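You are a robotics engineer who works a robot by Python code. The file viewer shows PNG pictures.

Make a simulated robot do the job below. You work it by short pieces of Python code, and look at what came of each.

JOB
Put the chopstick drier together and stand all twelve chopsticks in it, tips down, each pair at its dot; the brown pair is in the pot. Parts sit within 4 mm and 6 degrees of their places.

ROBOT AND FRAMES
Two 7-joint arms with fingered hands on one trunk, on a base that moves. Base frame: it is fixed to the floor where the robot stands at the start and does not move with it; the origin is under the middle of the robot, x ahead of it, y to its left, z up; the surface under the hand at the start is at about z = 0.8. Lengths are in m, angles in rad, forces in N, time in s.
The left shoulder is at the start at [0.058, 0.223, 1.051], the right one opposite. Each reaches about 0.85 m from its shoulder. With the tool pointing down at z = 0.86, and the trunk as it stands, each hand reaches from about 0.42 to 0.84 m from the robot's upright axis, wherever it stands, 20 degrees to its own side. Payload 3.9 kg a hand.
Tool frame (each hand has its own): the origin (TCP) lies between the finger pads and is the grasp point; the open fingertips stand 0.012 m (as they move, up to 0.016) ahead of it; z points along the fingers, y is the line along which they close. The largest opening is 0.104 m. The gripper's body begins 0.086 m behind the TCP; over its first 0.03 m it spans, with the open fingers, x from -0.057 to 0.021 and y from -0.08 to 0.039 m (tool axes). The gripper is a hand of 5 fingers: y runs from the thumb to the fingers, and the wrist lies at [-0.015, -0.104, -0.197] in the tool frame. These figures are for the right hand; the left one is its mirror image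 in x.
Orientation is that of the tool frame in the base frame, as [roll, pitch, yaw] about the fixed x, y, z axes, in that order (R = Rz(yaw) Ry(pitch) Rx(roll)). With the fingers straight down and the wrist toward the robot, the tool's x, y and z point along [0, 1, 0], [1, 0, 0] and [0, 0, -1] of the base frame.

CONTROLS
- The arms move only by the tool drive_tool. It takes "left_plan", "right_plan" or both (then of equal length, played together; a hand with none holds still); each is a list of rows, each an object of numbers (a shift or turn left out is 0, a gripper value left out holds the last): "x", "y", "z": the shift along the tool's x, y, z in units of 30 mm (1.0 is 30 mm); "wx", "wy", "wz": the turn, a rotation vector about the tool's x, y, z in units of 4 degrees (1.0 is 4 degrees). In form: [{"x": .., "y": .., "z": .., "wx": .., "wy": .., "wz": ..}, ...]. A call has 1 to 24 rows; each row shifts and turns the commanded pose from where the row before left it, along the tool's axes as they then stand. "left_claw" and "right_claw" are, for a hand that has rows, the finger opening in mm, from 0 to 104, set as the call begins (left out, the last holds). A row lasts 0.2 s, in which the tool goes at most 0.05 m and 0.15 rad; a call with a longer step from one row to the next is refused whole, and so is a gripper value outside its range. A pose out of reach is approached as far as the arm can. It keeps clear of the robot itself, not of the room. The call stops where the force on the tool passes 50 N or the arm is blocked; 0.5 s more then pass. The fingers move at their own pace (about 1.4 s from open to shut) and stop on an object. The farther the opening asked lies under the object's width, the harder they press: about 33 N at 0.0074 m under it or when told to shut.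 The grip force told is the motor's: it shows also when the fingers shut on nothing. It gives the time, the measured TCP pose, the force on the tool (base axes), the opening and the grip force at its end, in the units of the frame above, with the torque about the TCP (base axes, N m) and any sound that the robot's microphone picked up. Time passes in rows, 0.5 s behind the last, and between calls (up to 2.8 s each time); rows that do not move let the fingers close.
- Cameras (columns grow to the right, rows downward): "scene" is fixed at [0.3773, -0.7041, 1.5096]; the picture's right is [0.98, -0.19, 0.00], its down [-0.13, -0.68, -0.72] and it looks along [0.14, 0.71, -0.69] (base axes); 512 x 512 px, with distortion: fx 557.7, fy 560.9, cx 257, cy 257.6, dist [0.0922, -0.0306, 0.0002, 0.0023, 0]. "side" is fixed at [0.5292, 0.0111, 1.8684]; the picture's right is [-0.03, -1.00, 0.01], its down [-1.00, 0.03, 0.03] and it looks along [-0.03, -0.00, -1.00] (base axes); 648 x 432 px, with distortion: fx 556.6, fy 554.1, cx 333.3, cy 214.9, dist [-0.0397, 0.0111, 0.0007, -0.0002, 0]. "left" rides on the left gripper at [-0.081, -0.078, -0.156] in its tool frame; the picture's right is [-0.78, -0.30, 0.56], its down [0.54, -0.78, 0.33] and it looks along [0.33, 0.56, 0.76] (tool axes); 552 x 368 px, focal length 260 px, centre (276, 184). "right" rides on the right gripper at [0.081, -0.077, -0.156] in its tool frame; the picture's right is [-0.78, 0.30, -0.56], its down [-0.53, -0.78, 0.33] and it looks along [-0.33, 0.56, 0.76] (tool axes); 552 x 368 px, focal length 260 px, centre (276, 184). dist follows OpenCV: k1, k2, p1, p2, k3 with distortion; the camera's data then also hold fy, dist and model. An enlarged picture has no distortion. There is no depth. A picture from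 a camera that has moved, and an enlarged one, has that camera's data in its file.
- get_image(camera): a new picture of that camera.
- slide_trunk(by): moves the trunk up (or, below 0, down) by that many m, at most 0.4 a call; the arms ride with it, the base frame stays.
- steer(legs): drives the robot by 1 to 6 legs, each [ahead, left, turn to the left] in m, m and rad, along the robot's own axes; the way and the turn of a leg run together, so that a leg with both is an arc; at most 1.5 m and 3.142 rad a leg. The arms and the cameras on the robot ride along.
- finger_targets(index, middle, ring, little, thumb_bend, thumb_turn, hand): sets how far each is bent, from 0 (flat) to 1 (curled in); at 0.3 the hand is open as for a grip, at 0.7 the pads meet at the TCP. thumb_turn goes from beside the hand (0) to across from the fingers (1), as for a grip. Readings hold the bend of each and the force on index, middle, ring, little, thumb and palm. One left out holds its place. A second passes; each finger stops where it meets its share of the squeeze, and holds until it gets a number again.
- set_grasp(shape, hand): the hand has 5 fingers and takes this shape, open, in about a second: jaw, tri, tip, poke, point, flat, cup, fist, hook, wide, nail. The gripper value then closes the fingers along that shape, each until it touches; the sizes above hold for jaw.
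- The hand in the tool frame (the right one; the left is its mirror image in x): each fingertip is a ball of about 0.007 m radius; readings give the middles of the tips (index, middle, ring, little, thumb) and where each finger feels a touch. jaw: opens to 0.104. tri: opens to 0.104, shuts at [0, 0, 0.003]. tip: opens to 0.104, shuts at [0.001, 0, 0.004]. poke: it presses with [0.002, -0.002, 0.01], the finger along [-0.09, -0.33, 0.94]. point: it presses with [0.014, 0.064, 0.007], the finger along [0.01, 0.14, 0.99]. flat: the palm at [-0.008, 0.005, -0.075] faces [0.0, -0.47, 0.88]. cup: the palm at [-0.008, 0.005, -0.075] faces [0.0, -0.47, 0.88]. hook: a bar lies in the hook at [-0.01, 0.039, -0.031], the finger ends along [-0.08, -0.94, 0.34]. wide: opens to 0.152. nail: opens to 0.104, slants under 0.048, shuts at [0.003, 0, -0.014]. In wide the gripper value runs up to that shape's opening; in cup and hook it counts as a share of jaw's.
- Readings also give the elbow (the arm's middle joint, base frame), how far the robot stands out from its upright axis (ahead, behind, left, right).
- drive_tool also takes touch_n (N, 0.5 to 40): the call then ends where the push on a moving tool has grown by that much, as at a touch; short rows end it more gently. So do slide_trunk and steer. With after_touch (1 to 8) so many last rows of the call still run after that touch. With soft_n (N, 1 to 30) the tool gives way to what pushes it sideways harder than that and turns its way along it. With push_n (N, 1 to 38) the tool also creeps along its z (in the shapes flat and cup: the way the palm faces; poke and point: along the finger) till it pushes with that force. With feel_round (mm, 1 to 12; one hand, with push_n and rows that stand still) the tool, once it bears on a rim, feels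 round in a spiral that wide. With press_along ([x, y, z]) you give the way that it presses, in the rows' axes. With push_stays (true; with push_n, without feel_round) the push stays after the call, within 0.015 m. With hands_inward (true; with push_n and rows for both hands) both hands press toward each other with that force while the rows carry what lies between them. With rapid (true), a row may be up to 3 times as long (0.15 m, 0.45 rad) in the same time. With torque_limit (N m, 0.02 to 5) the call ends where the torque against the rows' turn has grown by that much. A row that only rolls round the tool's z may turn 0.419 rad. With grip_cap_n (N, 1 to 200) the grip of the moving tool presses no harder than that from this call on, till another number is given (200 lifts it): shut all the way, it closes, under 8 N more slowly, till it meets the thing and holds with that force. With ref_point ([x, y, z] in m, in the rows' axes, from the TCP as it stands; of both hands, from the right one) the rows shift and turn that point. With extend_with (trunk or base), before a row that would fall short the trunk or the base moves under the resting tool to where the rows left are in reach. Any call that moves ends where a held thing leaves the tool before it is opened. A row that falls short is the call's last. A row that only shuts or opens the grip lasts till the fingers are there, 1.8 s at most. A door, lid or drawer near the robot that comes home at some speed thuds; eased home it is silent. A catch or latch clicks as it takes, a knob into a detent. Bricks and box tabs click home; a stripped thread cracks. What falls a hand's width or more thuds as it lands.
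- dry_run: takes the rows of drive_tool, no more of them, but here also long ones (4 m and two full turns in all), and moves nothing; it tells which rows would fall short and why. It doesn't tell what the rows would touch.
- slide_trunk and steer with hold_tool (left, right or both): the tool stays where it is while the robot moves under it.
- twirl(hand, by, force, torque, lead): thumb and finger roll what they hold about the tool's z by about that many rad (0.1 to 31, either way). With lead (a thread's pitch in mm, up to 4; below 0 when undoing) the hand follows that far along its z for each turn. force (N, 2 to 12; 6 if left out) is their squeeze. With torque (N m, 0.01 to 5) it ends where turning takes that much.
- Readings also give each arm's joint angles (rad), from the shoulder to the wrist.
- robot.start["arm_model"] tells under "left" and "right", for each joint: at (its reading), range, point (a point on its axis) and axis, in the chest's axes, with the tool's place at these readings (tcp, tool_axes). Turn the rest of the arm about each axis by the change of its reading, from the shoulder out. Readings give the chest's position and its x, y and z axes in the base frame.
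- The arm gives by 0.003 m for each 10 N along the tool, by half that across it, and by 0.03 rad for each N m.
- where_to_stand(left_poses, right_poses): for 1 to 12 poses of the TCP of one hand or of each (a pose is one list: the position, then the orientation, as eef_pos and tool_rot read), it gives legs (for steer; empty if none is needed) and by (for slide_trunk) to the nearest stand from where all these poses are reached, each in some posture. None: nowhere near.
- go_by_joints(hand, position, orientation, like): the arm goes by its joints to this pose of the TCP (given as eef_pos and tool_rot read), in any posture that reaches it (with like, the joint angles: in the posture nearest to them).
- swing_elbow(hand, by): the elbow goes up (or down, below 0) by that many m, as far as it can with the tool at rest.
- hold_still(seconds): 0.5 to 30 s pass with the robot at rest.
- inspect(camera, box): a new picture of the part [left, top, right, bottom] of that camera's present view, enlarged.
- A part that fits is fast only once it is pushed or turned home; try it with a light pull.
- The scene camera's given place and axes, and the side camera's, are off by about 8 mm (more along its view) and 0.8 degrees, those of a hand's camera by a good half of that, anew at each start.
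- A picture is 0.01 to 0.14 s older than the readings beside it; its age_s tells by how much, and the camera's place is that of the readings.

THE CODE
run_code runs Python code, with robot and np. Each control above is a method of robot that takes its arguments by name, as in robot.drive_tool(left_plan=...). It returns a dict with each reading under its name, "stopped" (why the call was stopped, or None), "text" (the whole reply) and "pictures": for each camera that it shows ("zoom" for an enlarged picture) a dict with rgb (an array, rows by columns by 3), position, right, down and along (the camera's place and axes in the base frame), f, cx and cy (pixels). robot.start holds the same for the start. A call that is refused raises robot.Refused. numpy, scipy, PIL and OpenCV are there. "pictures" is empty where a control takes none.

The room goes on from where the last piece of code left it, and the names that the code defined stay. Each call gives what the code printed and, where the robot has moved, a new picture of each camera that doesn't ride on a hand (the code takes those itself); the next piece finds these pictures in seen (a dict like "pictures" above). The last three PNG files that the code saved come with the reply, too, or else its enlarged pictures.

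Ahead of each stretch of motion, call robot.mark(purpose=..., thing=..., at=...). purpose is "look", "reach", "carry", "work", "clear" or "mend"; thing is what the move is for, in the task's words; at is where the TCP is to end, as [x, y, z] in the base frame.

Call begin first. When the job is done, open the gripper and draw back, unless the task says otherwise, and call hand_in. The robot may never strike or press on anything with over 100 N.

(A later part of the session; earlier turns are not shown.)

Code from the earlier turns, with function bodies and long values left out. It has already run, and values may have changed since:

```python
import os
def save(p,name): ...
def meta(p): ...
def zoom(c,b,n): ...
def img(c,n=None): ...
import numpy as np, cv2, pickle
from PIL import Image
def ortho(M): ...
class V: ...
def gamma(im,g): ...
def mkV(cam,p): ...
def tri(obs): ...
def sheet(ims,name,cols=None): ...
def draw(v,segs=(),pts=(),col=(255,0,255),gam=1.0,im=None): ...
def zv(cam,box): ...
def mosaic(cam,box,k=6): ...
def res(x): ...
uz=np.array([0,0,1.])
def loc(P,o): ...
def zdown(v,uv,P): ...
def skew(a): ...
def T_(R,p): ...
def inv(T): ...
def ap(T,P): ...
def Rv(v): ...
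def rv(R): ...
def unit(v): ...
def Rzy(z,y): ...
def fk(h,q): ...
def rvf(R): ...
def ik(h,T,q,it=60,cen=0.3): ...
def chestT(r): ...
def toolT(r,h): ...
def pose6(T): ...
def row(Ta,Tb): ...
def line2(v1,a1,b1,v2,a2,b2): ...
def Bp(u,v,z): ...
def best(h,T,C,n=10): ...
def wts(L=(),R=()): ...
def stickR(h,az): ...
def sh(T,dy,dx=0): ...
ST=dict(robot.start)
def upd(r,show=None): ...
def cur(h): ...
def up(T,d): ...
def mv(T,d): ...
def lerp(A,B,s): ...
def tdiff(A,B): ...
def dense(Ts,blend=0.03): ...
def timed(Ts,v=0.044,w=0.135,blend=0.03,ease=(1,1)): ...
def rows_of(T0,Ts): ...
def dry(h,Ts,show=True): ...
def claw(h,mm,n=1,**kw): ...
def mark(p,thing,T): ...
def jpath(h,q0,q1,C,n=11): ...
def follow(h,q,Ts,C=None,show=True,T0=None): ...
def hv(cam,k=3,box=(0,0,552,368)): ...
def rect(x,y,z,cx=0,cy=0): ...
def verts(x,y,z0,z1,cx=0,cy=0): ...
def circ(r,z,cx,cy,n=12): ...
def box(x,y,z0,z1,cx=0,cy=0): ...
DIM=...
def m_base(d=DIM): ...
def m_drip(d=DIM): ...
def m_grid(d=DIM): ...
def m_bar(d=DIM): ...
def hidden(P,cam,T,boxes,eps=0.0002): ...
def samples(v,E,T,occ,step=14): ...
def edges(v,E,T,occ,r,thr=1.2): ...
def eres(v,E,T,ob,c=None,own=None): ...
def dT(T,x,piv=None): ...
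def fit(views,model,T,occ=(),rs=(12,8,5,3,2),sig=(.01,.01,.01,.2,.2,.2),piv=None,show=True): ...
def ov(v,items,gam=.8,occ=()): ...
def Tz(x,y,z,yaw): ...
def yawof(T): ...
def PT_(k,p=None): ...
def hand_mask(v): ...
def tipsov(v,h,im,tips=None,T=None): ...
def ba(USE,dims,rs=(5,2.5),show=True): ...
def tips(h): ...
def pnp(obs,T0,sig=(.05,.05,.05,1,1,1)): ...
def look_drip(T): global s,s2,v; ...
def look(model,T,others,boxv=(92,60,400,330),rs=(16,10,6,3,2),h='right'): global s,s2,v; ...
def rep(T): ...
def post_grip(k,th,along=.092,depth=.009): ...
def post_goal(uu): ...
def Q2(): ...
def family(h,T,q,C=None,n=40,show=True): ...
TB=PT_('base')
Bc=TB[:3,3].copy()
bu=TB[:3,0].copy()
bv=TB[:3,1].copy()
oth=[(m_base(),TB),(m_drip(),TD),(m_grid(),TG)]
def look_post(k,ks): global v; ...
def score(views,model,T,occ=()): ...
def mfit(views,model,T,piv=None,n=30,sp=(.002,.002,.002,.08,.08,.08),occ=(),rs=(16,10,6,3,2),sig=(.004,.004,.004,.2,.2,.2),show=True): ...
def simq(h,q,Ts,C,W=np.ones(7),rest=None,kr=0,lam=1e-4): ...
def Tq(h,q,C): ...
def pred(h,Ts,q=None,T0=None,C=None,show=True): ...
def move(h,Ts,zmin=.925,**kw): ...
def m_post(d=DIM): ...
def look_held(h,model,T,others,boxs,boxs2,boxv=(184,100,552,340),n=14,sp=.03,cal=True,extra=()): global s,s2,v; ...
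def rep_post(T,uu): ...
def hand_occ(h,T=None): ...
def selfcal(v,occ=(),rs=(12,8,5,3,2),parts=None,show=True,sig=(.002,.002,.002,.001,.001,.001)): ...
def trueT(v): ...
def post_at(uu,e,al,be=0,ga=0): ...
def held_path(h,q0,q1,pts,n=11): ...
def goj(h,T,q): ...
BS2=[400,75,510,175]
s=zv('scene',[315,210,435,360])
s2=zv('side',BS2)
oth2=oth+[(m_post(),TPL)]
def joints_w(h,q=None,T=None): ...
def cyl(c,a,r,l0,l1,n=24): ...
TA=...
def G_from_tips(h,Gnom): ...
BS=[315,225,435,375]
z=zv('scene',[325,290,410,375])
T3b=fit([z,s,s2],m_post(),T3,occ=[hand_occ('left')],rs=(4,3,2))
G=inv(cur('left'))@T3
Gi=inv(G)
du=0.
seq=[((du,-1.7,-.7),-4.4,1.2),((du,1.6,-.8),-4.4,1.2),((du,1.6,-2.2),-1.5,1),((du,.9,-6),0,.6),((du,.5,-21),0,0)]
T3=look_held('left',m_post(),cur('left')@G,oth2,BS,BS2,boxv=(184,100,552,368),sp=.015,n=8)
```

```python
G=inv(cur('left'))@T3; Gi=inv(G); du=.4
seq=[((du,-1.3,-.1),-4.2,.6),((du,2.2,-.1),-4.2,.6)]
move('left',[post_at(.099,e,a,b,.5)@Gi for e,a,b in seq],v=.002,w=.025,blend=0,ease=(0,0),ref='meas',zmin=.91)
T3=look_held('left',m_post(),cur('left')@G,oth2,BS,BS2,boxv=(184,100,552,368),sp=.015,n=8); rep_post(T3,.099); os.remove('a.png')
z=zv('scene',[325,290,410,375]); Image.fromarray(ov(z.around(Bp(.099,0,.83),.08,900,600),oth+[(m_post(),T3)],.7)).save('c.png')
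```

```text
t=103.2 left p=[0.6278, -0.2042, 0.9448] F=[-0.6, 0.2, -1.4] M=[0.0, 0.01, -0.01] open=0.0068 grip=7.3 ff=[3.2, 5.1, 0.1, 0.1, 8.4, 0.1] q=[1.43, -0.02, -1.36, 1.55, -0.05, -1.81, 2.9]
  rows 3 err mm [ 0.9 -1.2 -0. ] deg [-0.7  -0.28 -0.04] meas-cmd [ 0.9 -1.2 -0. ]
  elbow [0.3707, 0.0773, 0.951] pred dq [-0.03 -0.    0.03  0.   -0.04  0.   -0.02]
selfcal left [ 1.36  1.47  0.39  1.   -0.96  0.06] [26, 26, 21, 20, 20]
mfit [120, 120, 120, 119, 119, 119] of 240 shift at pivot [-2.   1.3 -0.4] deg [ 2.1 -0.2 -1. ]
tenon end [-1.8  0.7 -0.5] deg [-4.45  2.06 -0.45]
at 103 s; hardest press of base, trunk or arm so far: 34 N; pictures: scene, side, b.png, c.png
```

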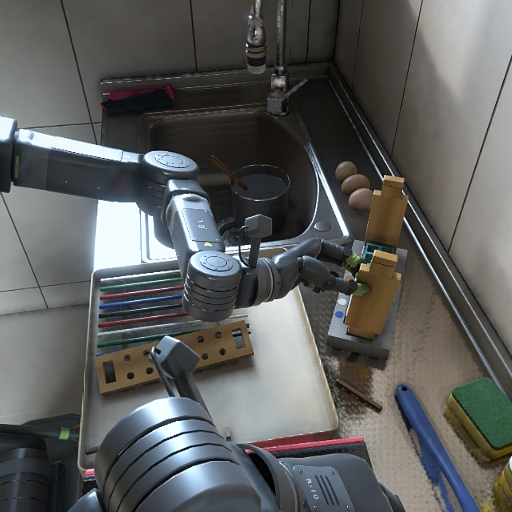

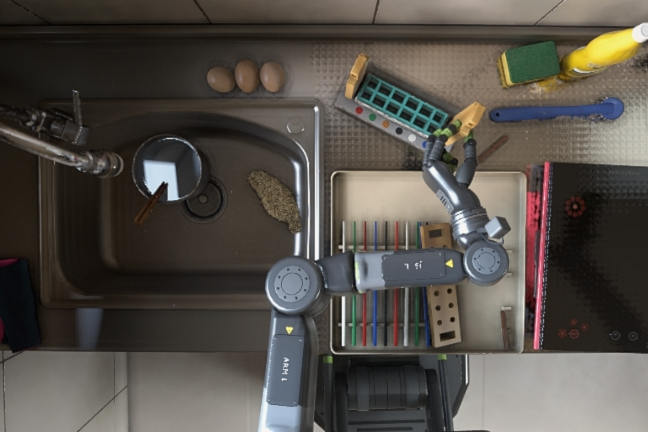

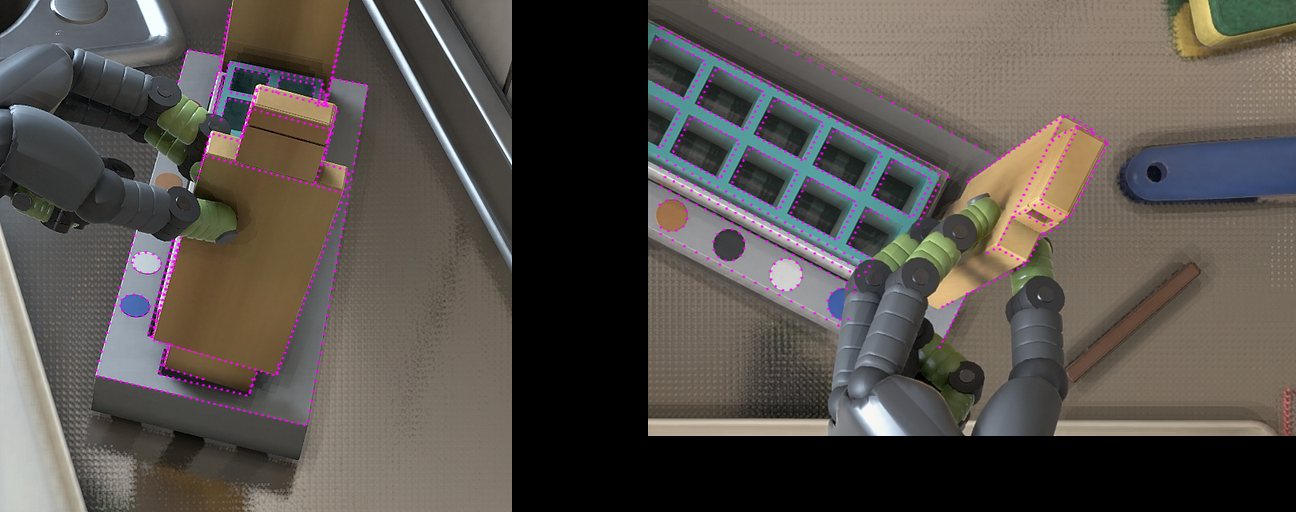

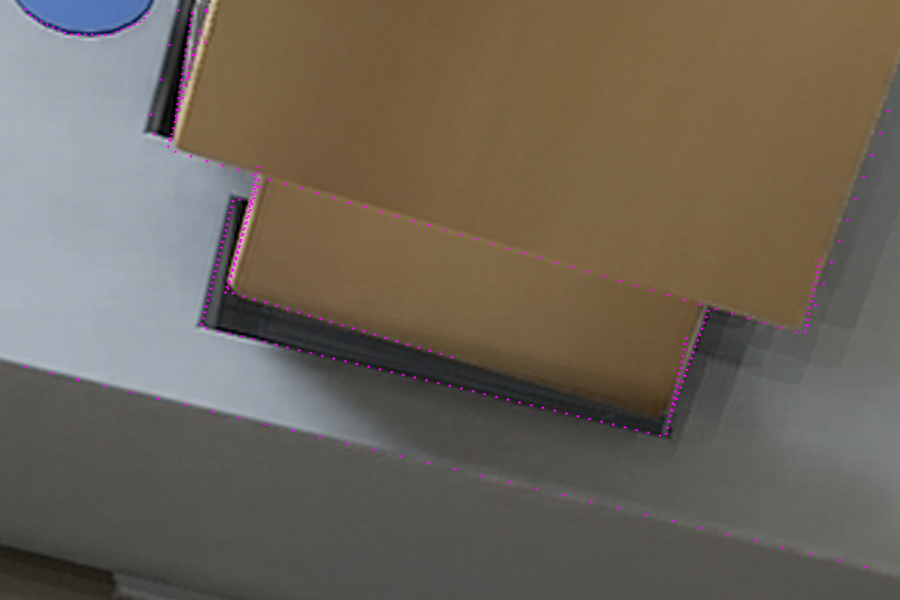

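```python
G=inv(cur('left'))@T3; Gi=inv(G)
seq=[((0,.7,-.6),-4.4,1.5),((0,.7,-3),-2,1),((0,.4,-7),0,.5),((0,.3,-21),0,0)]
move('left',[post_at(.099,e,a,b)@Gi for e,a,b in seq],v=.004,w=.025,blend=0,ease=(0,0),touch_n=4,ref='meas',zmin=.91)
T3=look_held('left',m_post(),cur('left')@G,oth2,BS,BS2,boxv=(184,100,552,368),sp=.015,n=8); rep_post(T3,.099); os.remove('a.png')
```

```text
t=105.4 left p=[0.6195, -0.1966, 0.926] F=[0.0, -0.6, 2.5] M=[0.05, -0.03, 0.02] open=0.0068 grip=8.4 ff=[3.7, 6.4, 0.0, 0.1, 10.1, 0.1] q=[1.24, -0.02, -1.26, 1.6, -0.29, -1.77, 2.86]
  rows 8 err mm [-1.1  1.1  2.6] deg [-0.02 -0.16 -0.  ] meas-cmd [-0.1 -0.4  2.4]
  elbow [0.3502, 0.0757, 0.8942] pred dq [-0.12 -0.03  0.14  0.01 -0.15  0.03 -0.14]
selfcal left [ 1.85  0.88  0.57  0.86 -1.27 -0.26] [59, 59, 59, 58, 58]
mfit [116, 116, 116, 116, 116, 116] of 241 shift at pivot [-0.5 -1.5  0.6] deg [-0.7  0.1  0.4]
tenon end [  2.2  -0.1 -17.7] deg [ 0.39 -0.61  0.45]
at 105 s; hardest press of base, trunk or arm so far: 34 N; pictures: scene, side, b.png
```

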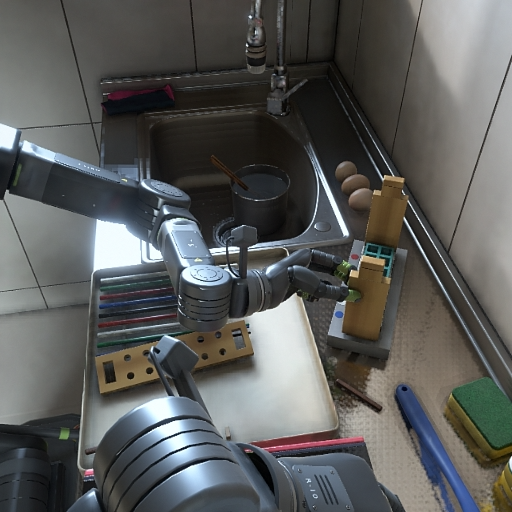

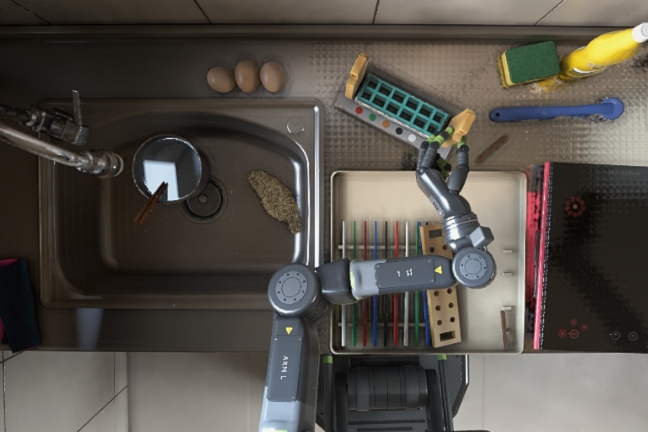

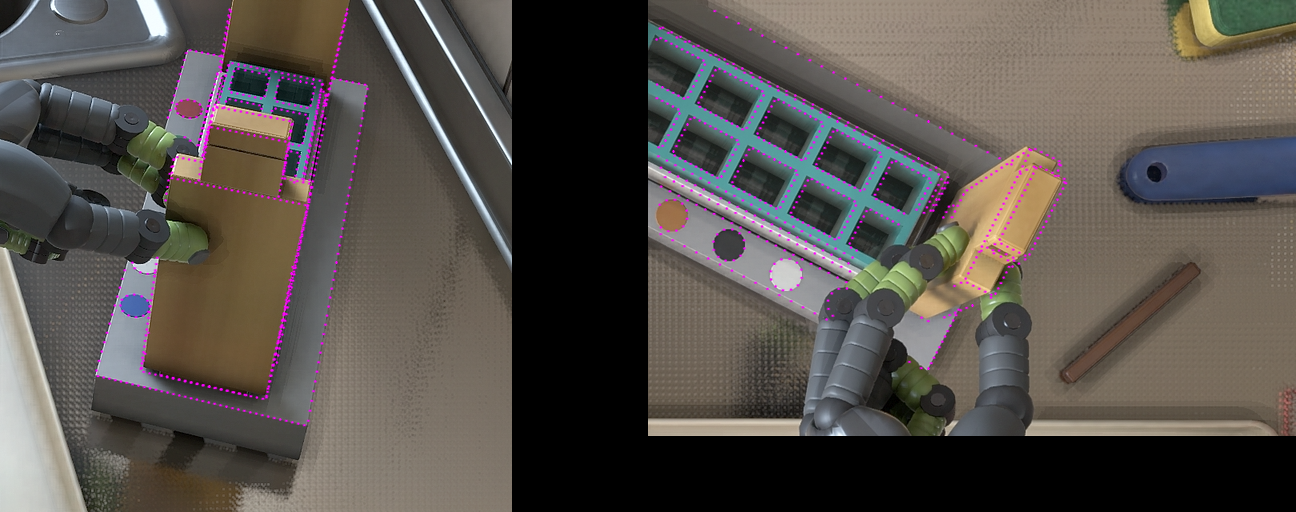

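```python
Tgb=T_(Rzy(-TA[:3,2],-TA[:3,1]),ap(TA,[0,0,.0055])); Gb=inv(Tgb)@TA; print(Tgb)
ztop=Bc[2]+DIM['pL']+DIM['aT']/2
TAg=T_(np.array([-bu,-bv,uz]).T,Bp(0,0,ztop)); Tpb=TAg@inv(Gb); print(Tpb)
Tr=mv(cur('left'),-.04*bv+[0,0,.035]); Tr2=mv(Tr,[-.03,0,.06]); Tpre=mv(Tgb,.03*TA[:3,2])
path=[Tr,Tr2,up(Tpre,.08),Tpre,Tgb,up(Tgb,.17),up(Tpb,.07),Tpb]
pred('left',path); dry('left',path)
```

```text
[[ 0.9956  0.0934 -0.0019  0.35  ]
 [ 0.0891 -0.9436  0.3188 -0.1876]
 [ 0.028  -0.3176 -0.9478  0.8268]
 [ 0.      0.      0.      1.    ]]
[[ 0.4784  0.8782  0.      0.6836]
 [ 0.8782 -0.4784 -0.     -0.1185]
 [-0.     -0.     -1.      0.9644]
 [ 0.      0.      0.      1.    ]]
    [ 0.584 -0.177  0.961] q [ 1.26  0.02 -1.23  1.79 -0.27 -1.91  2.79] elbow [0.353 0.091 0.901] min z 0.895 margin 0.09 err 0.0
    [ 0.554 -0.177  1.021] q [ 1.2  -0.11 -1.03  1.88 -0.44 -2.01  2.5 ] elbow [0.342 0.052 0.889] min z 0.888 margin 0.0 err 0.018
    [ 0.35  -0.197  0.935] q [ 1.74  0.11 -1.21  1.84  1.56 -1.61  0.24] elbow [0.386 0.12  1.054] min z 0.883 margin 0.0 err 0.0
    [ 0.35  -0.197  0.855] q [ 1.61  0.15 -1.34  1.9   1.41 -1.51  0.24] elbow [0.383 0.131 1.007] min z 1.007 margin 0.39 err 0.0
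    [ 0.35  -0.188  0.827] q [ 1.56  0.19 -1.38  1.93  1.35 -1.47  0.23] elbow [0.379 0.143 0.99 ] min z 0.99 margin 0.5 err 0.0
    [ 0.35  -0.188  0.997] q [ 1.85  0.11 -1.12  1.78  1.68 -1.69  0.23] elbow [0.383 0.12  1.091] min z 0.99 margin 0.32 err 0.0
    [ 0.684 -0.118  1.034] q [ 1.92  0.09 -1.17  0.81  1.27 -1.37  0.21] elbow [0.38  0.113 1.113] min z 1.09 margin 0.32 err 0.0
    [ 0.684 -0.118  0.964] q [ 1.79  0.16 -1.21  0.97  1.22 -1.28  0.29] elbow [0.384 0.135 1.07 ] min z 1.07 margin 0.49 err 0.0
dry: every row is in reach
at 105 s; hardest press of base, trunk or arm so far: 34 N; pictures: scene, side
```

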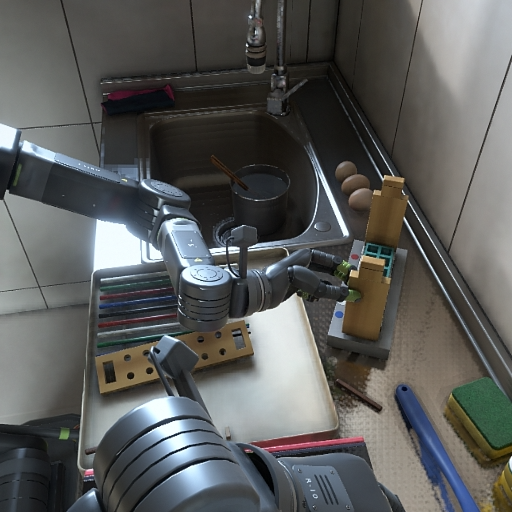

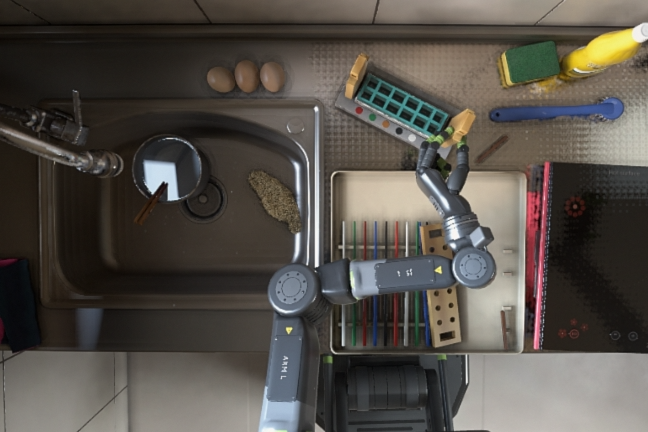

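```python
Tr=dT(cur('left'),np.r_[-.038*bv+[0,0,.03],0,0,-.15]); qr,_=pred('left',[Tr])
Tq1=up(Tpre,.03); fam=family('left',Tq1,[1.74,.11,-1.21,1.84,1.56,-1.61,.24],show=False); qp=min(fam,key=lambda o:abs(o[2][2]-1.04))[1]; print(qp)
C=chestT(ST)
for s_ in np.linspace(0,1,9):
    q=qr*(1-s_)+qp*s_; p,R,P,W=fk('left',q); T=C@T_(R,p)
    print(round(s_,2),T[:3,3].round(3),'tips in base frame',(ap(inv(TB)@T,[[0,.027,.01],[0,-.027,.01]])*1000).round().tolist(),'elb',ap(C,P[3]).round(2))
```

```text
[ 0.586 -0.178  0.956] q [ 1.25  0.12 -1.22  1.87 -0.2  -1.76  2.77] elbow [0.35  0.123 0.897] min z 0.894 margin 0.14 err 0.001
[ 1.7291  0.1617 -1.3659  1.8958  1.5154 -1.4599  0.2471]
0.0 [ 0.584 -0.176  0.957] tips in base frame [[72.0, -49.0, 123.0], [126.0, -51.0, 131.0]] elb [0.35 0.12 0.9 ]
0.12 [ 0.569 -0.204  0.932] tips in base frame [[105.0, -45.0, 100.0], [158.0, -58.0, 99.0]] elb [0.36 0.12 0.91]
0.25 [ 0.545 -0.222  0.909] tips in base frame [[137.0, -53.0, 77.0], [184.0, -79.0, 71.0]] elb [0.37 0.13 0.93]
0.38 [ 0.513 -0.232  0.89 ] tips in base frame [[166.0, -71.0, 58.0], [201.0, -111.0, 50.0]] elb [0.37 0.13 0.95]
0.5 [ 0.479 -0.233  0.877] tips in base frame [[190.0, -98.0, 42.0], [211.0, -148.0, 37.0]] elb [0.38 0.13 0.97]
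0.62 [ 0.444 -0.228  0.871] tips in base frame [[210.0, -131.0, 33.0], [213.0, -185.0, 33.0]] elb [0.38 0.13 0.99]
0.75 [ 0.411 -0.219  0.871] tips in base frame [[225.0, -167.0, 29.0], [211.0, -219.0, 37.0]] elb [0.38 0.13 1.01]
0.88 [ 0.379 -0.208  0.876] tips in base frame [[237.0, -205.0, 31.0], [207.0, -248.0, 45.0]] elb [0.38 0.13 1.03]
1.0 [ 0.35  -0.197  0.885] tips in base frame [[247.0, -242.0, 39.0], [205.0, -271.0, 57.0]] elb [0.39 0.14 1.05]
at 105 s; hardest press of base, trunk or arm so far: 34 N; pictures: none, as the robot has not moved
```

```python
Tr=dT(cur('left'),np.r_[-.047*bv+[0,0,.035],0,0,-.15])
mark('clear','post',Tr)
claw('left',30)
move('left',Tr,claw=63,zmin=.89,v=.02)
Tq1=up(Tpre,.05); fam=family('left',Tq1,qp,show=False); qp=min(fam,key=lambda o:abs(o[2][2]-1.05))[1]
mark('reach','top bar',Tgb)
goj('left',Tq1,qp)
move('left',mv(Tgb,.022*TA[:3,2]),v=.025,ref='cmd'); tips('left')
v=hv('left',3,(184,60,552,368)); ho=hand_occ('left')
TAv=mfit([v],m_bar(),TA,occ=[ho],n=8,sp=(.002,.002,.002,.01,.01,.01),sig=(.003,.003,.003,.01,.01,.01))
print('tips in bar frame',(ap(inv(TAv)@cur('left'),ST['left_fingertips'])*1000).round(1).tolist())
Image.fromarray(tipsov(v,'left',ov(v,[(m_bar(),TAv)]))).save('a.png')
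SP=mosaic('scene',[315,170,420,365]); SP2=mosaic('side',[325,45,485,165]); oc=[(To,m[1]) for m,To in oth]
TPR=mfit([SP,SP2],m_post(),post_goal(.099),n=8,sp=(.001,.001,.001,.01,.01,.01),occ=oc); rep_post(TPR,.099)
TPL=mfit([SP,SP2],m_post(),post_goal(-.099),n=8,sp=(.001,.001,.001,.01,.01,.01),occ=oc+[(TPR,m_post()[1])]); rep_post(TPL,-.099)
print('tops',[(ap(inv(TB)@T,[0,0,.157])*1000).round(1) for T in (TPL,TPR)])
oth3=oth+[(m_post(),TPL),(m_post(),TPR)]
sheet([ov(SP,oth3),ov(SP2,oth3)],'b')
```

```text
t=107.1 left p=[0.6204, -0.1954, 0.9238] F=[-0.1, 0.0, -0.7] M=[-0.05, 0.01, 0.04] open=0.029 grip=0.1 ff=[0.0, 0.0, 0.0, 0.2, 0.0, 0.1] q=[1.24, -0.02, -1.26, 1.59, -0.29, -1.77, 2.86]
t=108.7 left p=[0.5782, -0.1751, 0.9611] F=[-0.2, -0.3, 0.3] M=[0.02, -0.03, 0.0] open=0.0609 grip=0.2 ff=[0.0, 0.0, 0.1, 0.0, 0.1, 0.0] q=[1.14, 0.08, -1.12, 1.9, -0.31, -1.77, 2.64]
  rows 6 err mm [-0.  -1.   0.1] deg [0.03 0.17 0.45] meas-cmd [0.7 0.2 0. ]
  elbow [0.3346, 0.1103, 0.8709] pred dq [-0.1  -0.05  0.1  -0.01 -0.11  0.02 -0.12]
t=111.9 left p=[0.3502, -0.1972, 0.9062] F=[0.5, -1.0, 0.4] M=[0.0, 0.06, 0.01] open=0.0608 grip=0.1 ff=[0.0, 0.0, 0.0, 0.0, 0.0, 0.1] q=[1.74, 0.15, -1.31, 1.89, 1.54, -1.52, 0.25]
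  elbow [0.3884, 0.1348, 1.0517] dq [-0.02 -0.    0.02  0.01 -0.01 -0.03  0.01] err [ 0.1 -0.   1. ]
t=113.4 left p=[0.3504, -0.1937, 0.8468] F=[-0.3, -0.2, -0.4] M=[-0.02, 0.02, -0.01] open=0.0608 grip=0.1 ff=[0.0, 0.1, 0.0, 0.0, 0.0, 0.0] q=[1.64, 0.18, -1.4, 1.92, 1.42, -1.45, 0.25]
  rows 6 err mm [ 0.3  0.9 -0.9] deg [0.34 0.2  0.05] meas-cmd [ 0.3  0.9 -0.9]
  elbow [0.3811, 0.1378, 1.019] pred dq [-0.   -0.01  0.01 -0.01  0.   -0.01  0.  ]
tips [[-8.9, 38.7, 3.9], [9.4, 38.1, 4.2], [24.7, -7.5, -56.4], [36.5, -8.0, -61.9], [-0.1, -38.7, 2.4]] {'left_touch': [[-0.009, 0.0044, 0.0048], [0.0099, 0.009, 0.0048], None, None, [0.004, -0.0066, 0.0029]]}
mfit [149, 149, 149, 149, 149, 149] of 182 shift at pivot [ 0.4  0.4 -0.9] deg [-0.   0.1  0. ]
tips in bar frame [[-9.0, -38.1, 23.2], [9.3, -37.5, 22.9], [24.7, 7.6, 83.8], [36.5, 8.1, 89.3], [-0.1, 39.2, 25.2]]
mfit [155, 154, 154, 154, 154, 154] of 273 shift at pivot [0.3 0.4 0.1] deg [-0.2 -0.2 -0.2]
tenon end [ -0.5   0.1 -17.9] deg [ 0.27 -0.07 -0.18]
mfit [154, 154, 154, 154, 154, 154] of 264 shift at pivot [-0.3 -1.   0.1] deg [-0.2  0.2  0.2]
tenon end [  1.1   0.2 -17.9] deg [-0.06 -0.26  0.24]
tops [array([-98.7,   0.4, 157.1]), array([ 98.3,  -0.7, 157.1])]
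at 113 s; hardest press of base, trunk or arm so far: 34 N; pictures: scene, side, a.png, b.png
```

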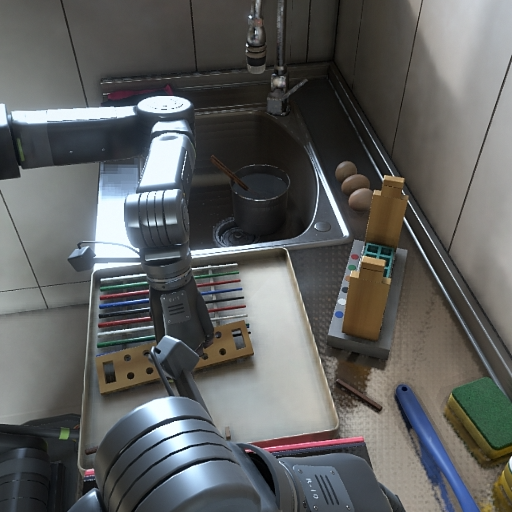

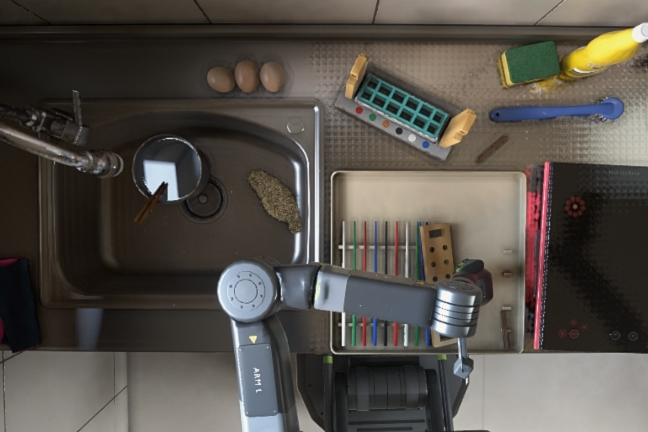

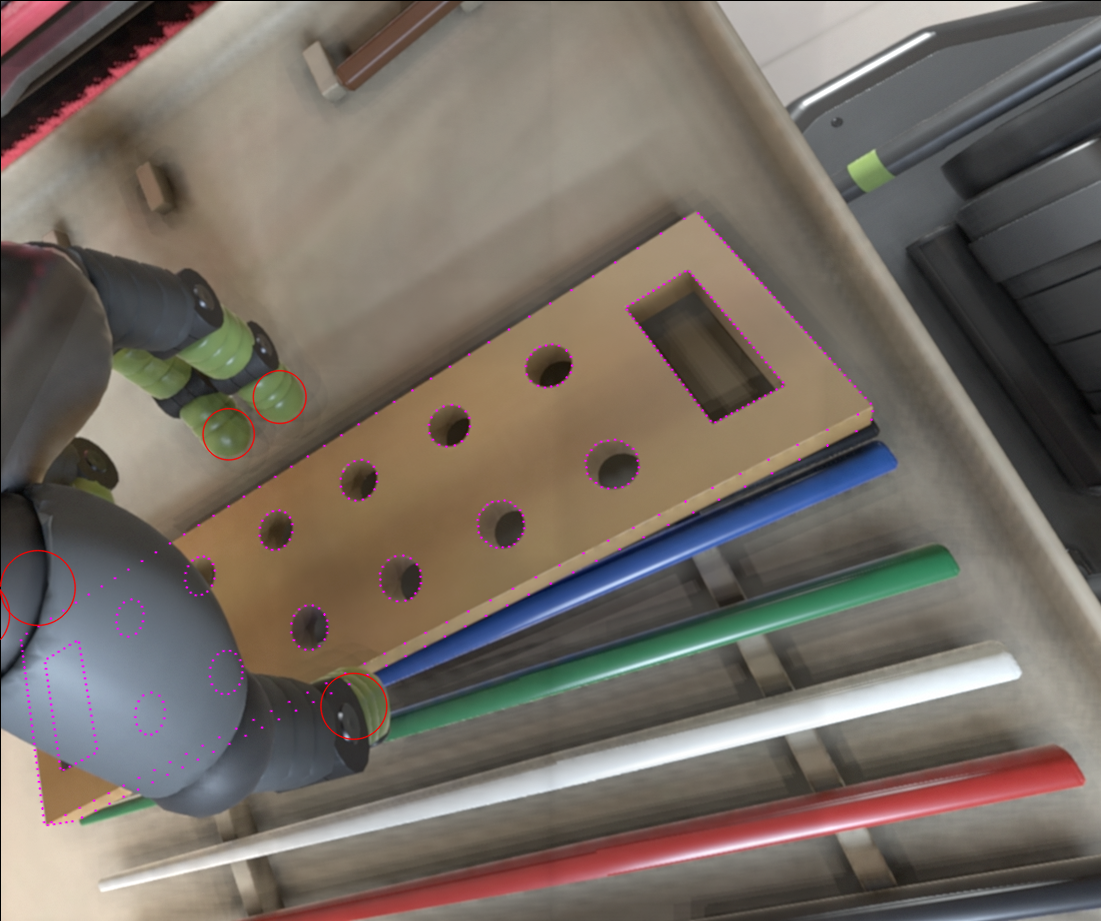

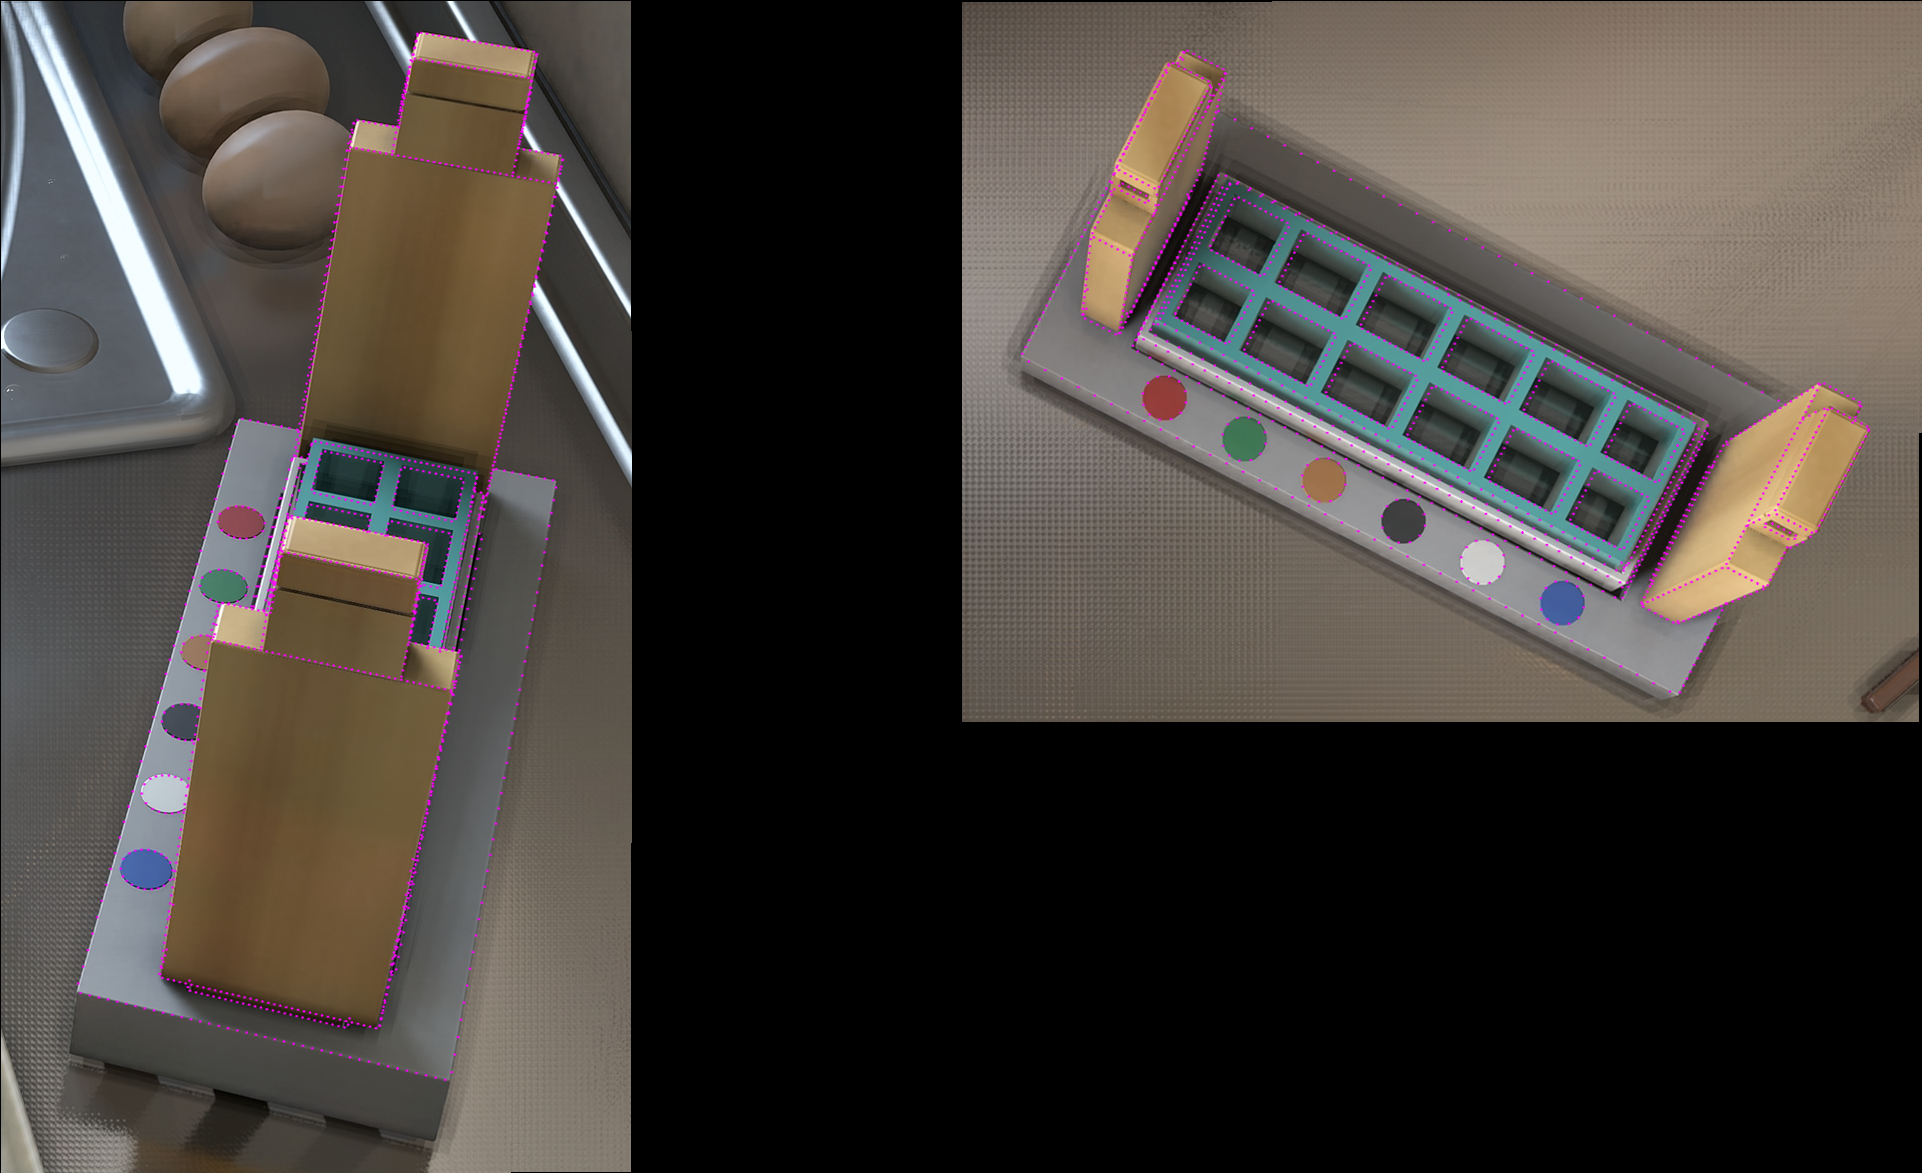

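```python
Tc=cur('left'); Tn=dT(Tc,np.r_[-.0228*TAv[:3,2]-.0005*TAv[:3,1],-.052*TAv[:3,0]],ap(Tc,[0,0,.003]))
print((ap(inv(TAv)@Tn,ST['left_fingertips'])*1000).round(1)[[0,1,4]])
move('left',Tn,v=.008,touch_n=3)
claw('left',46,n=2); tips('left')
v=hv('left',3,(184,60,552,368)); ho=hand_occ('left')
T1=mfit([v],m_bar(),TAv,occ=[ho],n=10,sp=(.002,.002,.002,.03,.03,.03)); G=inv(cur('left'))@T1
print('tips in bar frame',(ap(inv(G),ST['left_fingertips'])*1000).round(1)[[0,1,4]].tolist())
Image.fromarray(tipsov(v,'left',ov(v,[(m_bar(),T1)]))).save('a.png')
```

```text
[[ -9.  -38.6   2.4]
 [  9.3 -38.1   2.1]
 [ -0.1  38.7   0.4]]
t=115.0 left p=[0.3501, -0.1882, 0.8266] F=[0.0, 0.8, 1.6] M=[-0.07, 0.02, 0.01] open=0.061 grip=0.0 ff=[1.4, 0.1, 0.1, 0.0, 0.0, 0.0] q=[1.58, 0.24, -1.43, 1.98, 1.36, -1.37, 0.24]
  rows 6 err mm [-0.2 -1.4  1.5] deg [-0.45 -0.1   0.16] meas-cmd [ 0.  -0.4  0.7]
  elbow [0.3785, 0.1612, 0.9981] pred dq [ 0.    0.01 -0.01  0.   -0.    0.01 -0.  ]
t=116.2 left p=[0.3503, -0.188, 0.8261] F=[0.1, -0.5, 0.2] M=[0.0, -0.01, -0.02] open=0.0456 grip=16.6 ff=[13.5, 13.7, 0.1, 0.0, 26.9, 0.1] q=[1.58, 0.24, -1.43, 1.98, 1.35, -1.37, 0.24]
tips [[-8.3, 33.3, 4.2], [8.4, 32.9, 4.0], [24.4, -6.9, -59.4], [36.0, -7.5, -65.0], [0.5, -32.1, 3.3]] {'left_touch': [[-0.0077, 0.0287, 0.0038], [0.0088, 0.0289, 0.0042], None, None, [-0.001, -0.027, 0.0032]]}
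mfit [146, 146, 146, 146, 146, 146] of 170 shift at pivot [-0.3 -1.3  0.2] deg [-1.4 -0.   0.9]
tips in bar frame [[-8.5, -33.0, 2.0], [8.2, -32.8, 2.3], [1.1, 32.3, 1.2]]
at 116 s; hardest press of base, trunk or arm so far: 34 N; pictures: scene, side, a.png
```

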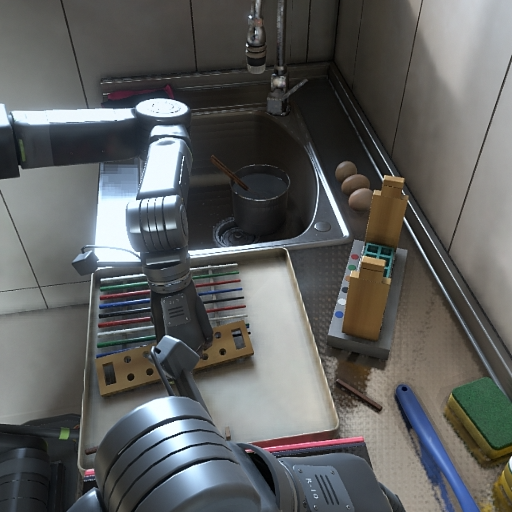

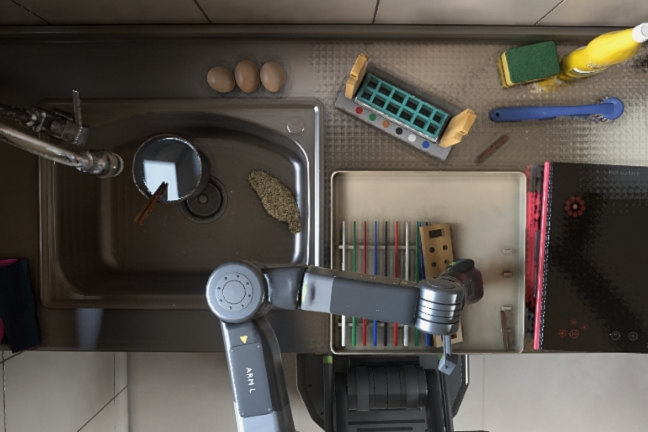

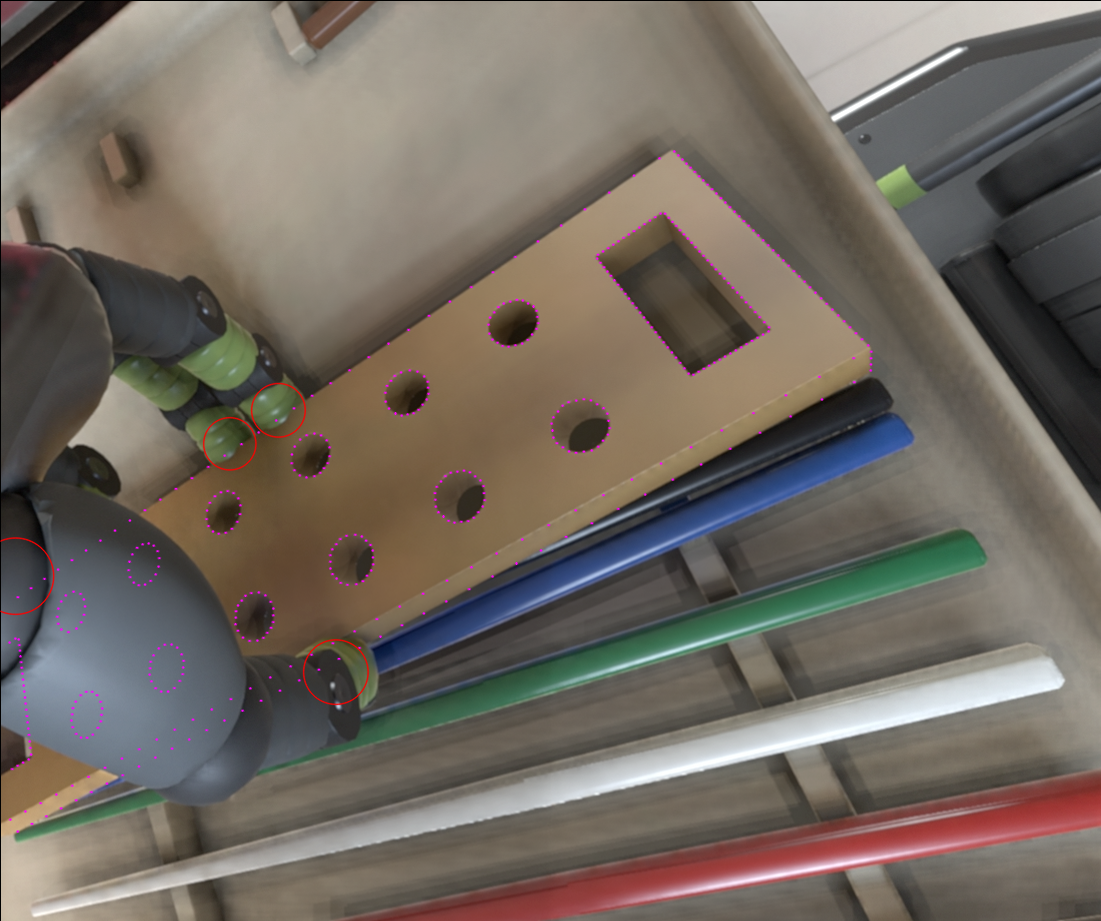

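```python
tl_,tr_=ap(TPL,[0,0,.1573]),ap(TPR,[0,0,.1573]); eu=unit((tr_-tl_)*[1,1,0]); ev=np.cross(uz,eu)
TT=T_(np.array([eu,ev,uz]).T,(tl_+tr_)/2)   # tenon-top frame
FL=T_(Rv([0,0,np.pi]),[0,0,DIM['aT']/2])
def bar_at(e,al,be=0,ga=0): return TT@T_(Rv(np.radians([al,be,ga])),np.array(e)/1000)@FL
def rep_bar(T):
    D=inv(TT)@T@inv(FL); print('bar underside',(D[:3,3]*1000).round(1),'deg',np.degrees(rv(D[:3,:3])).round(2),'L/R',(ap(D,[[-.099,0,0],[.099,0,0]])*1000).round(1).tolist())
Gi=inv(G); Th=bar_at((0,2.5,12),-6)@Gi
mark('carry','top bar',bar_at((0,0,-32),0)@Gi)
move('left',[up(cur('left'),.05),mv(cur('left'),[.04,0,.2]),up(Th,.03),Th],blend=[.03,.08,.02])
BS=[335,150,440,300]; BS2=[325,30,490,165]
T2=look_held('left',m_bar(),cur('left')@G,oth3,BS,BS2,boxv=(184,60,552,368),sp=.02,n=10); rep_bar(T2); tips('left')
```

```text
t=119.6 left p=[0.6877, -0.1205, 1.0086] F=[0.9, -0.4, -0.5] M=[-0.02, 0.01, 0.0] open=0.0493 grip=13.7 ff=[6.0, 7.6, 0.0, 0.0, 13.5, 0.1] q=[1.93, 0.06, -1.28, 0.73, 1.38, -1.35, 0.15]
  rows 15 err mm [ 1.1 -0.8  0.2] deg [ 0.22  0.04 -0.03] meas-cmd [ 1.1 -0.8  0.2]
  elbow [0.3797, 0.1054, 1.1162] pred dq [ 0.01  0.    0.   -0.    0.   -0.   -0.01]
selfcal left [-0.97 -0.78  1.2  -0.63  0.87 -0.43] [256, 256, 256, 256, 256]
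mfit [357, 357, 357, 357, 357, 357] of 468 shift at pivot [-1.   2.2  0.7] deg [ 0.8  0.1 -0.4]
bar underside [-1.4  1.8 12.9] deg [-6.6   0.85 -0.4 ] L/R [[-100.4, 2.6, 14.4], [97.6, 1.1, 11.5]]
tips [[-9.4, 31.3, 3.8], [9.3, 32.0, 3.1], [25.4, -4.0, -64.5], [37.0, -5.8, -69.9], [-0.4, -33.4, 3.0]] {'left_touch': [[-0.0086, 0.0289, 0.0038], [0.0086, 0.028, 0.0041], None, None, [0.0001, -0.0276, 0.0028]]}
at 120 s; hardest press of base, trunk or arm so far: 34 N; pictures: scene, side, a.png, b.png
```

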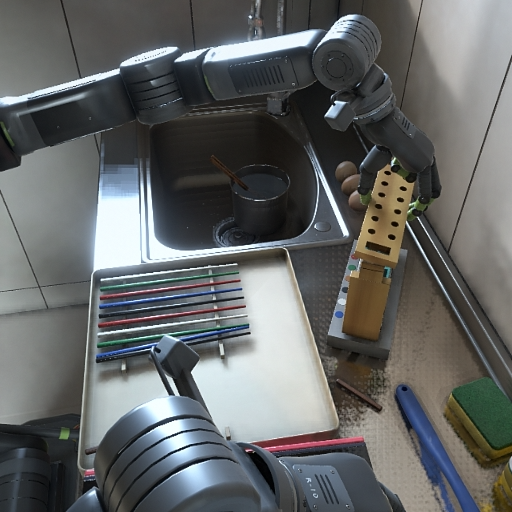

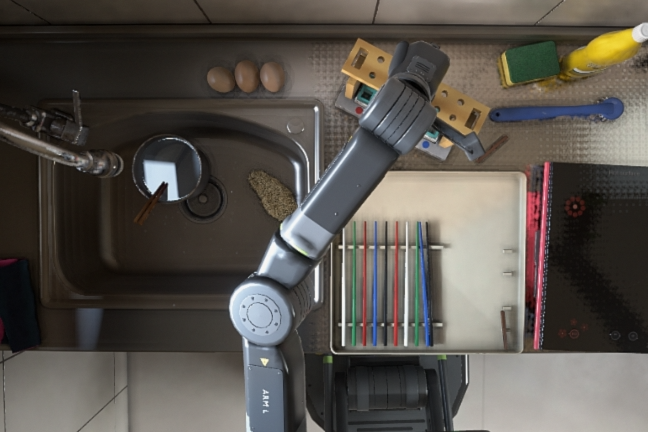

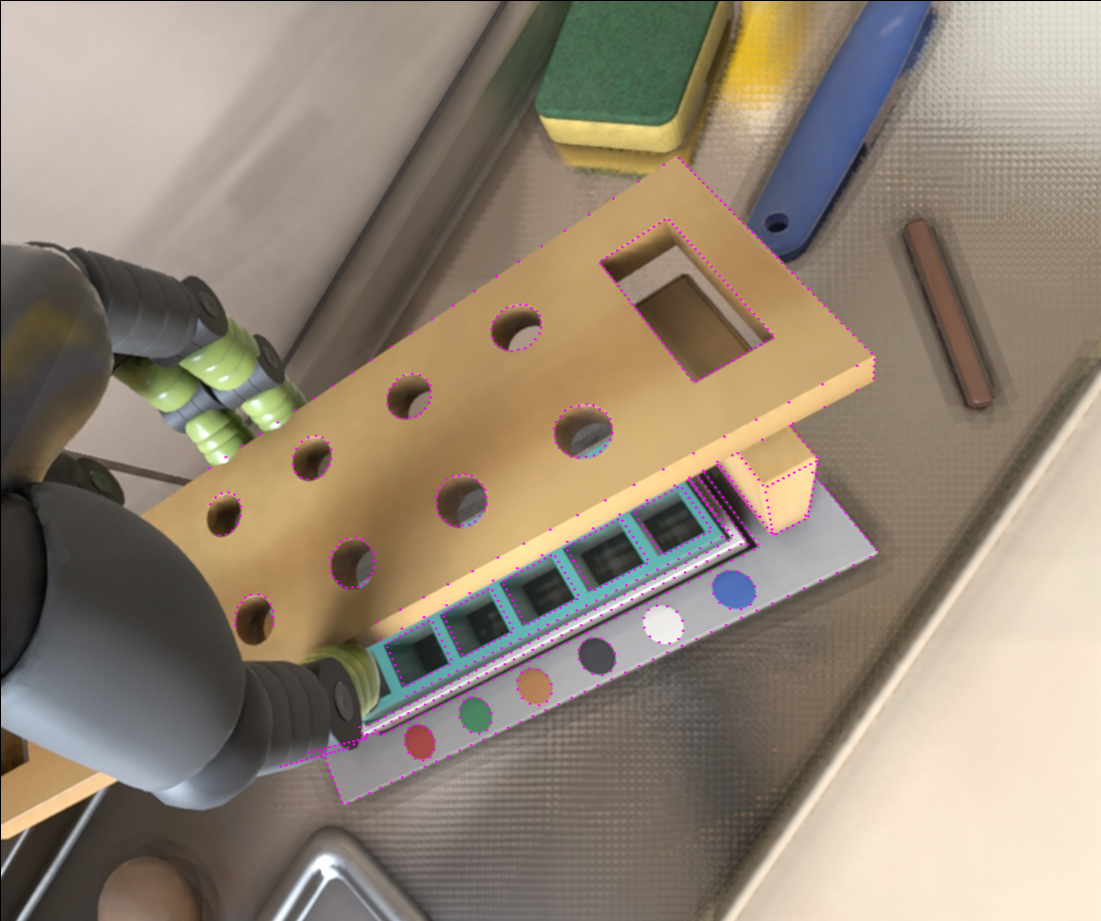

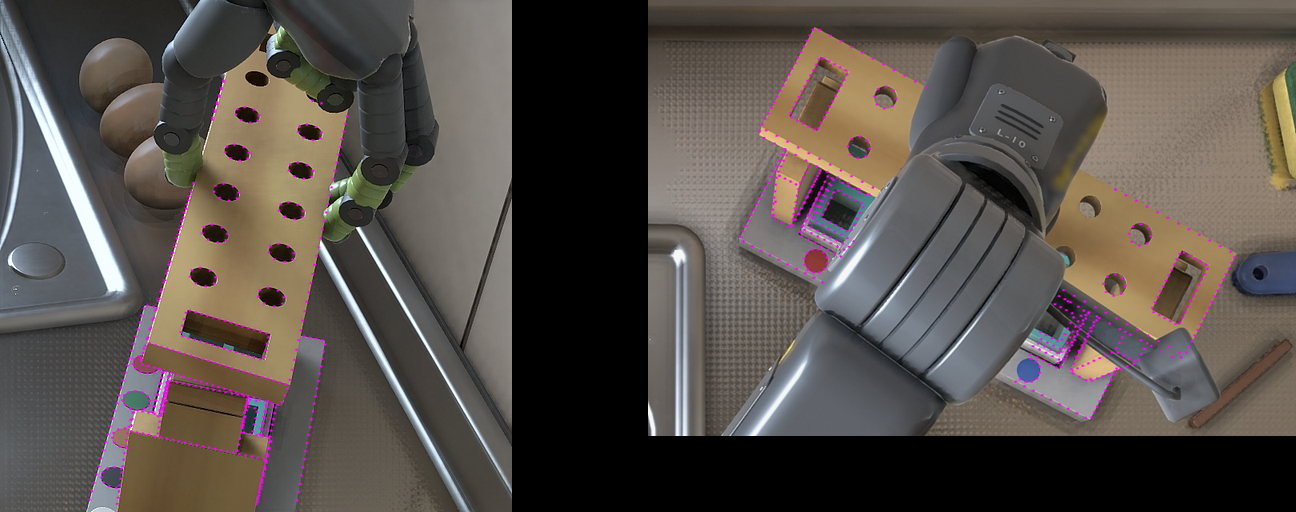

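```python
G=inv(cur('left'))@T2; Gi=inv(G)
move('left',bar_at((0,2.5,3.5),-8)@Gi,v=.004,w=.02)
T2=look_held('left',m_bar(),cur('left')@G,oth3,BS,BS2,boxv=(184,60,552,368),sp=.008,n=4); rep_bar(T2); os.remove('b.png')
```

```text
t=121.2 left p=[0.6864, -0.1217, 0.9999] F=[0.9, 0.6, -0.9] M=[0.02, 0.0, -0.02] open=0.0493 grip=14.2 ff=[6.1, 7.6, 0.1, 0.0, 13.4, 0.1] q=[1.92, 0.03, -1.27, 0.68, 1.38, -1.36, 0.14]
  rows 6 err mm [-1.5  0.3  0.8] deg [0.03 0.1  0.01] meas-cmd [-0.4 -0.5  0.9]
  elbow [0.379, 0.0963, 1.1104] pred dq [-0. -0.  0. -0. -0. -0. -0.]
selfcal left [ 1.63 -0.79  0.65 -0.6  -1.13 -0.2 ] [237, 237, 237, 237, 237]
mfit [326, 326, 326, 326] of 469 shift at pivot [ 1.3 -0.8 -0.6] deg [-0.1 -0.1 -0. ]
bar underside [0.5 2.6 3.7] deg [-7.99 -0.02 -0.02] L/R [[-98.5, 2.6, 3.6], [99.5, 2.5, 3.7]]
at 121 s; hardest press of base, trunk or arm so far: 34 N; pictures: scene, side, a.png
```

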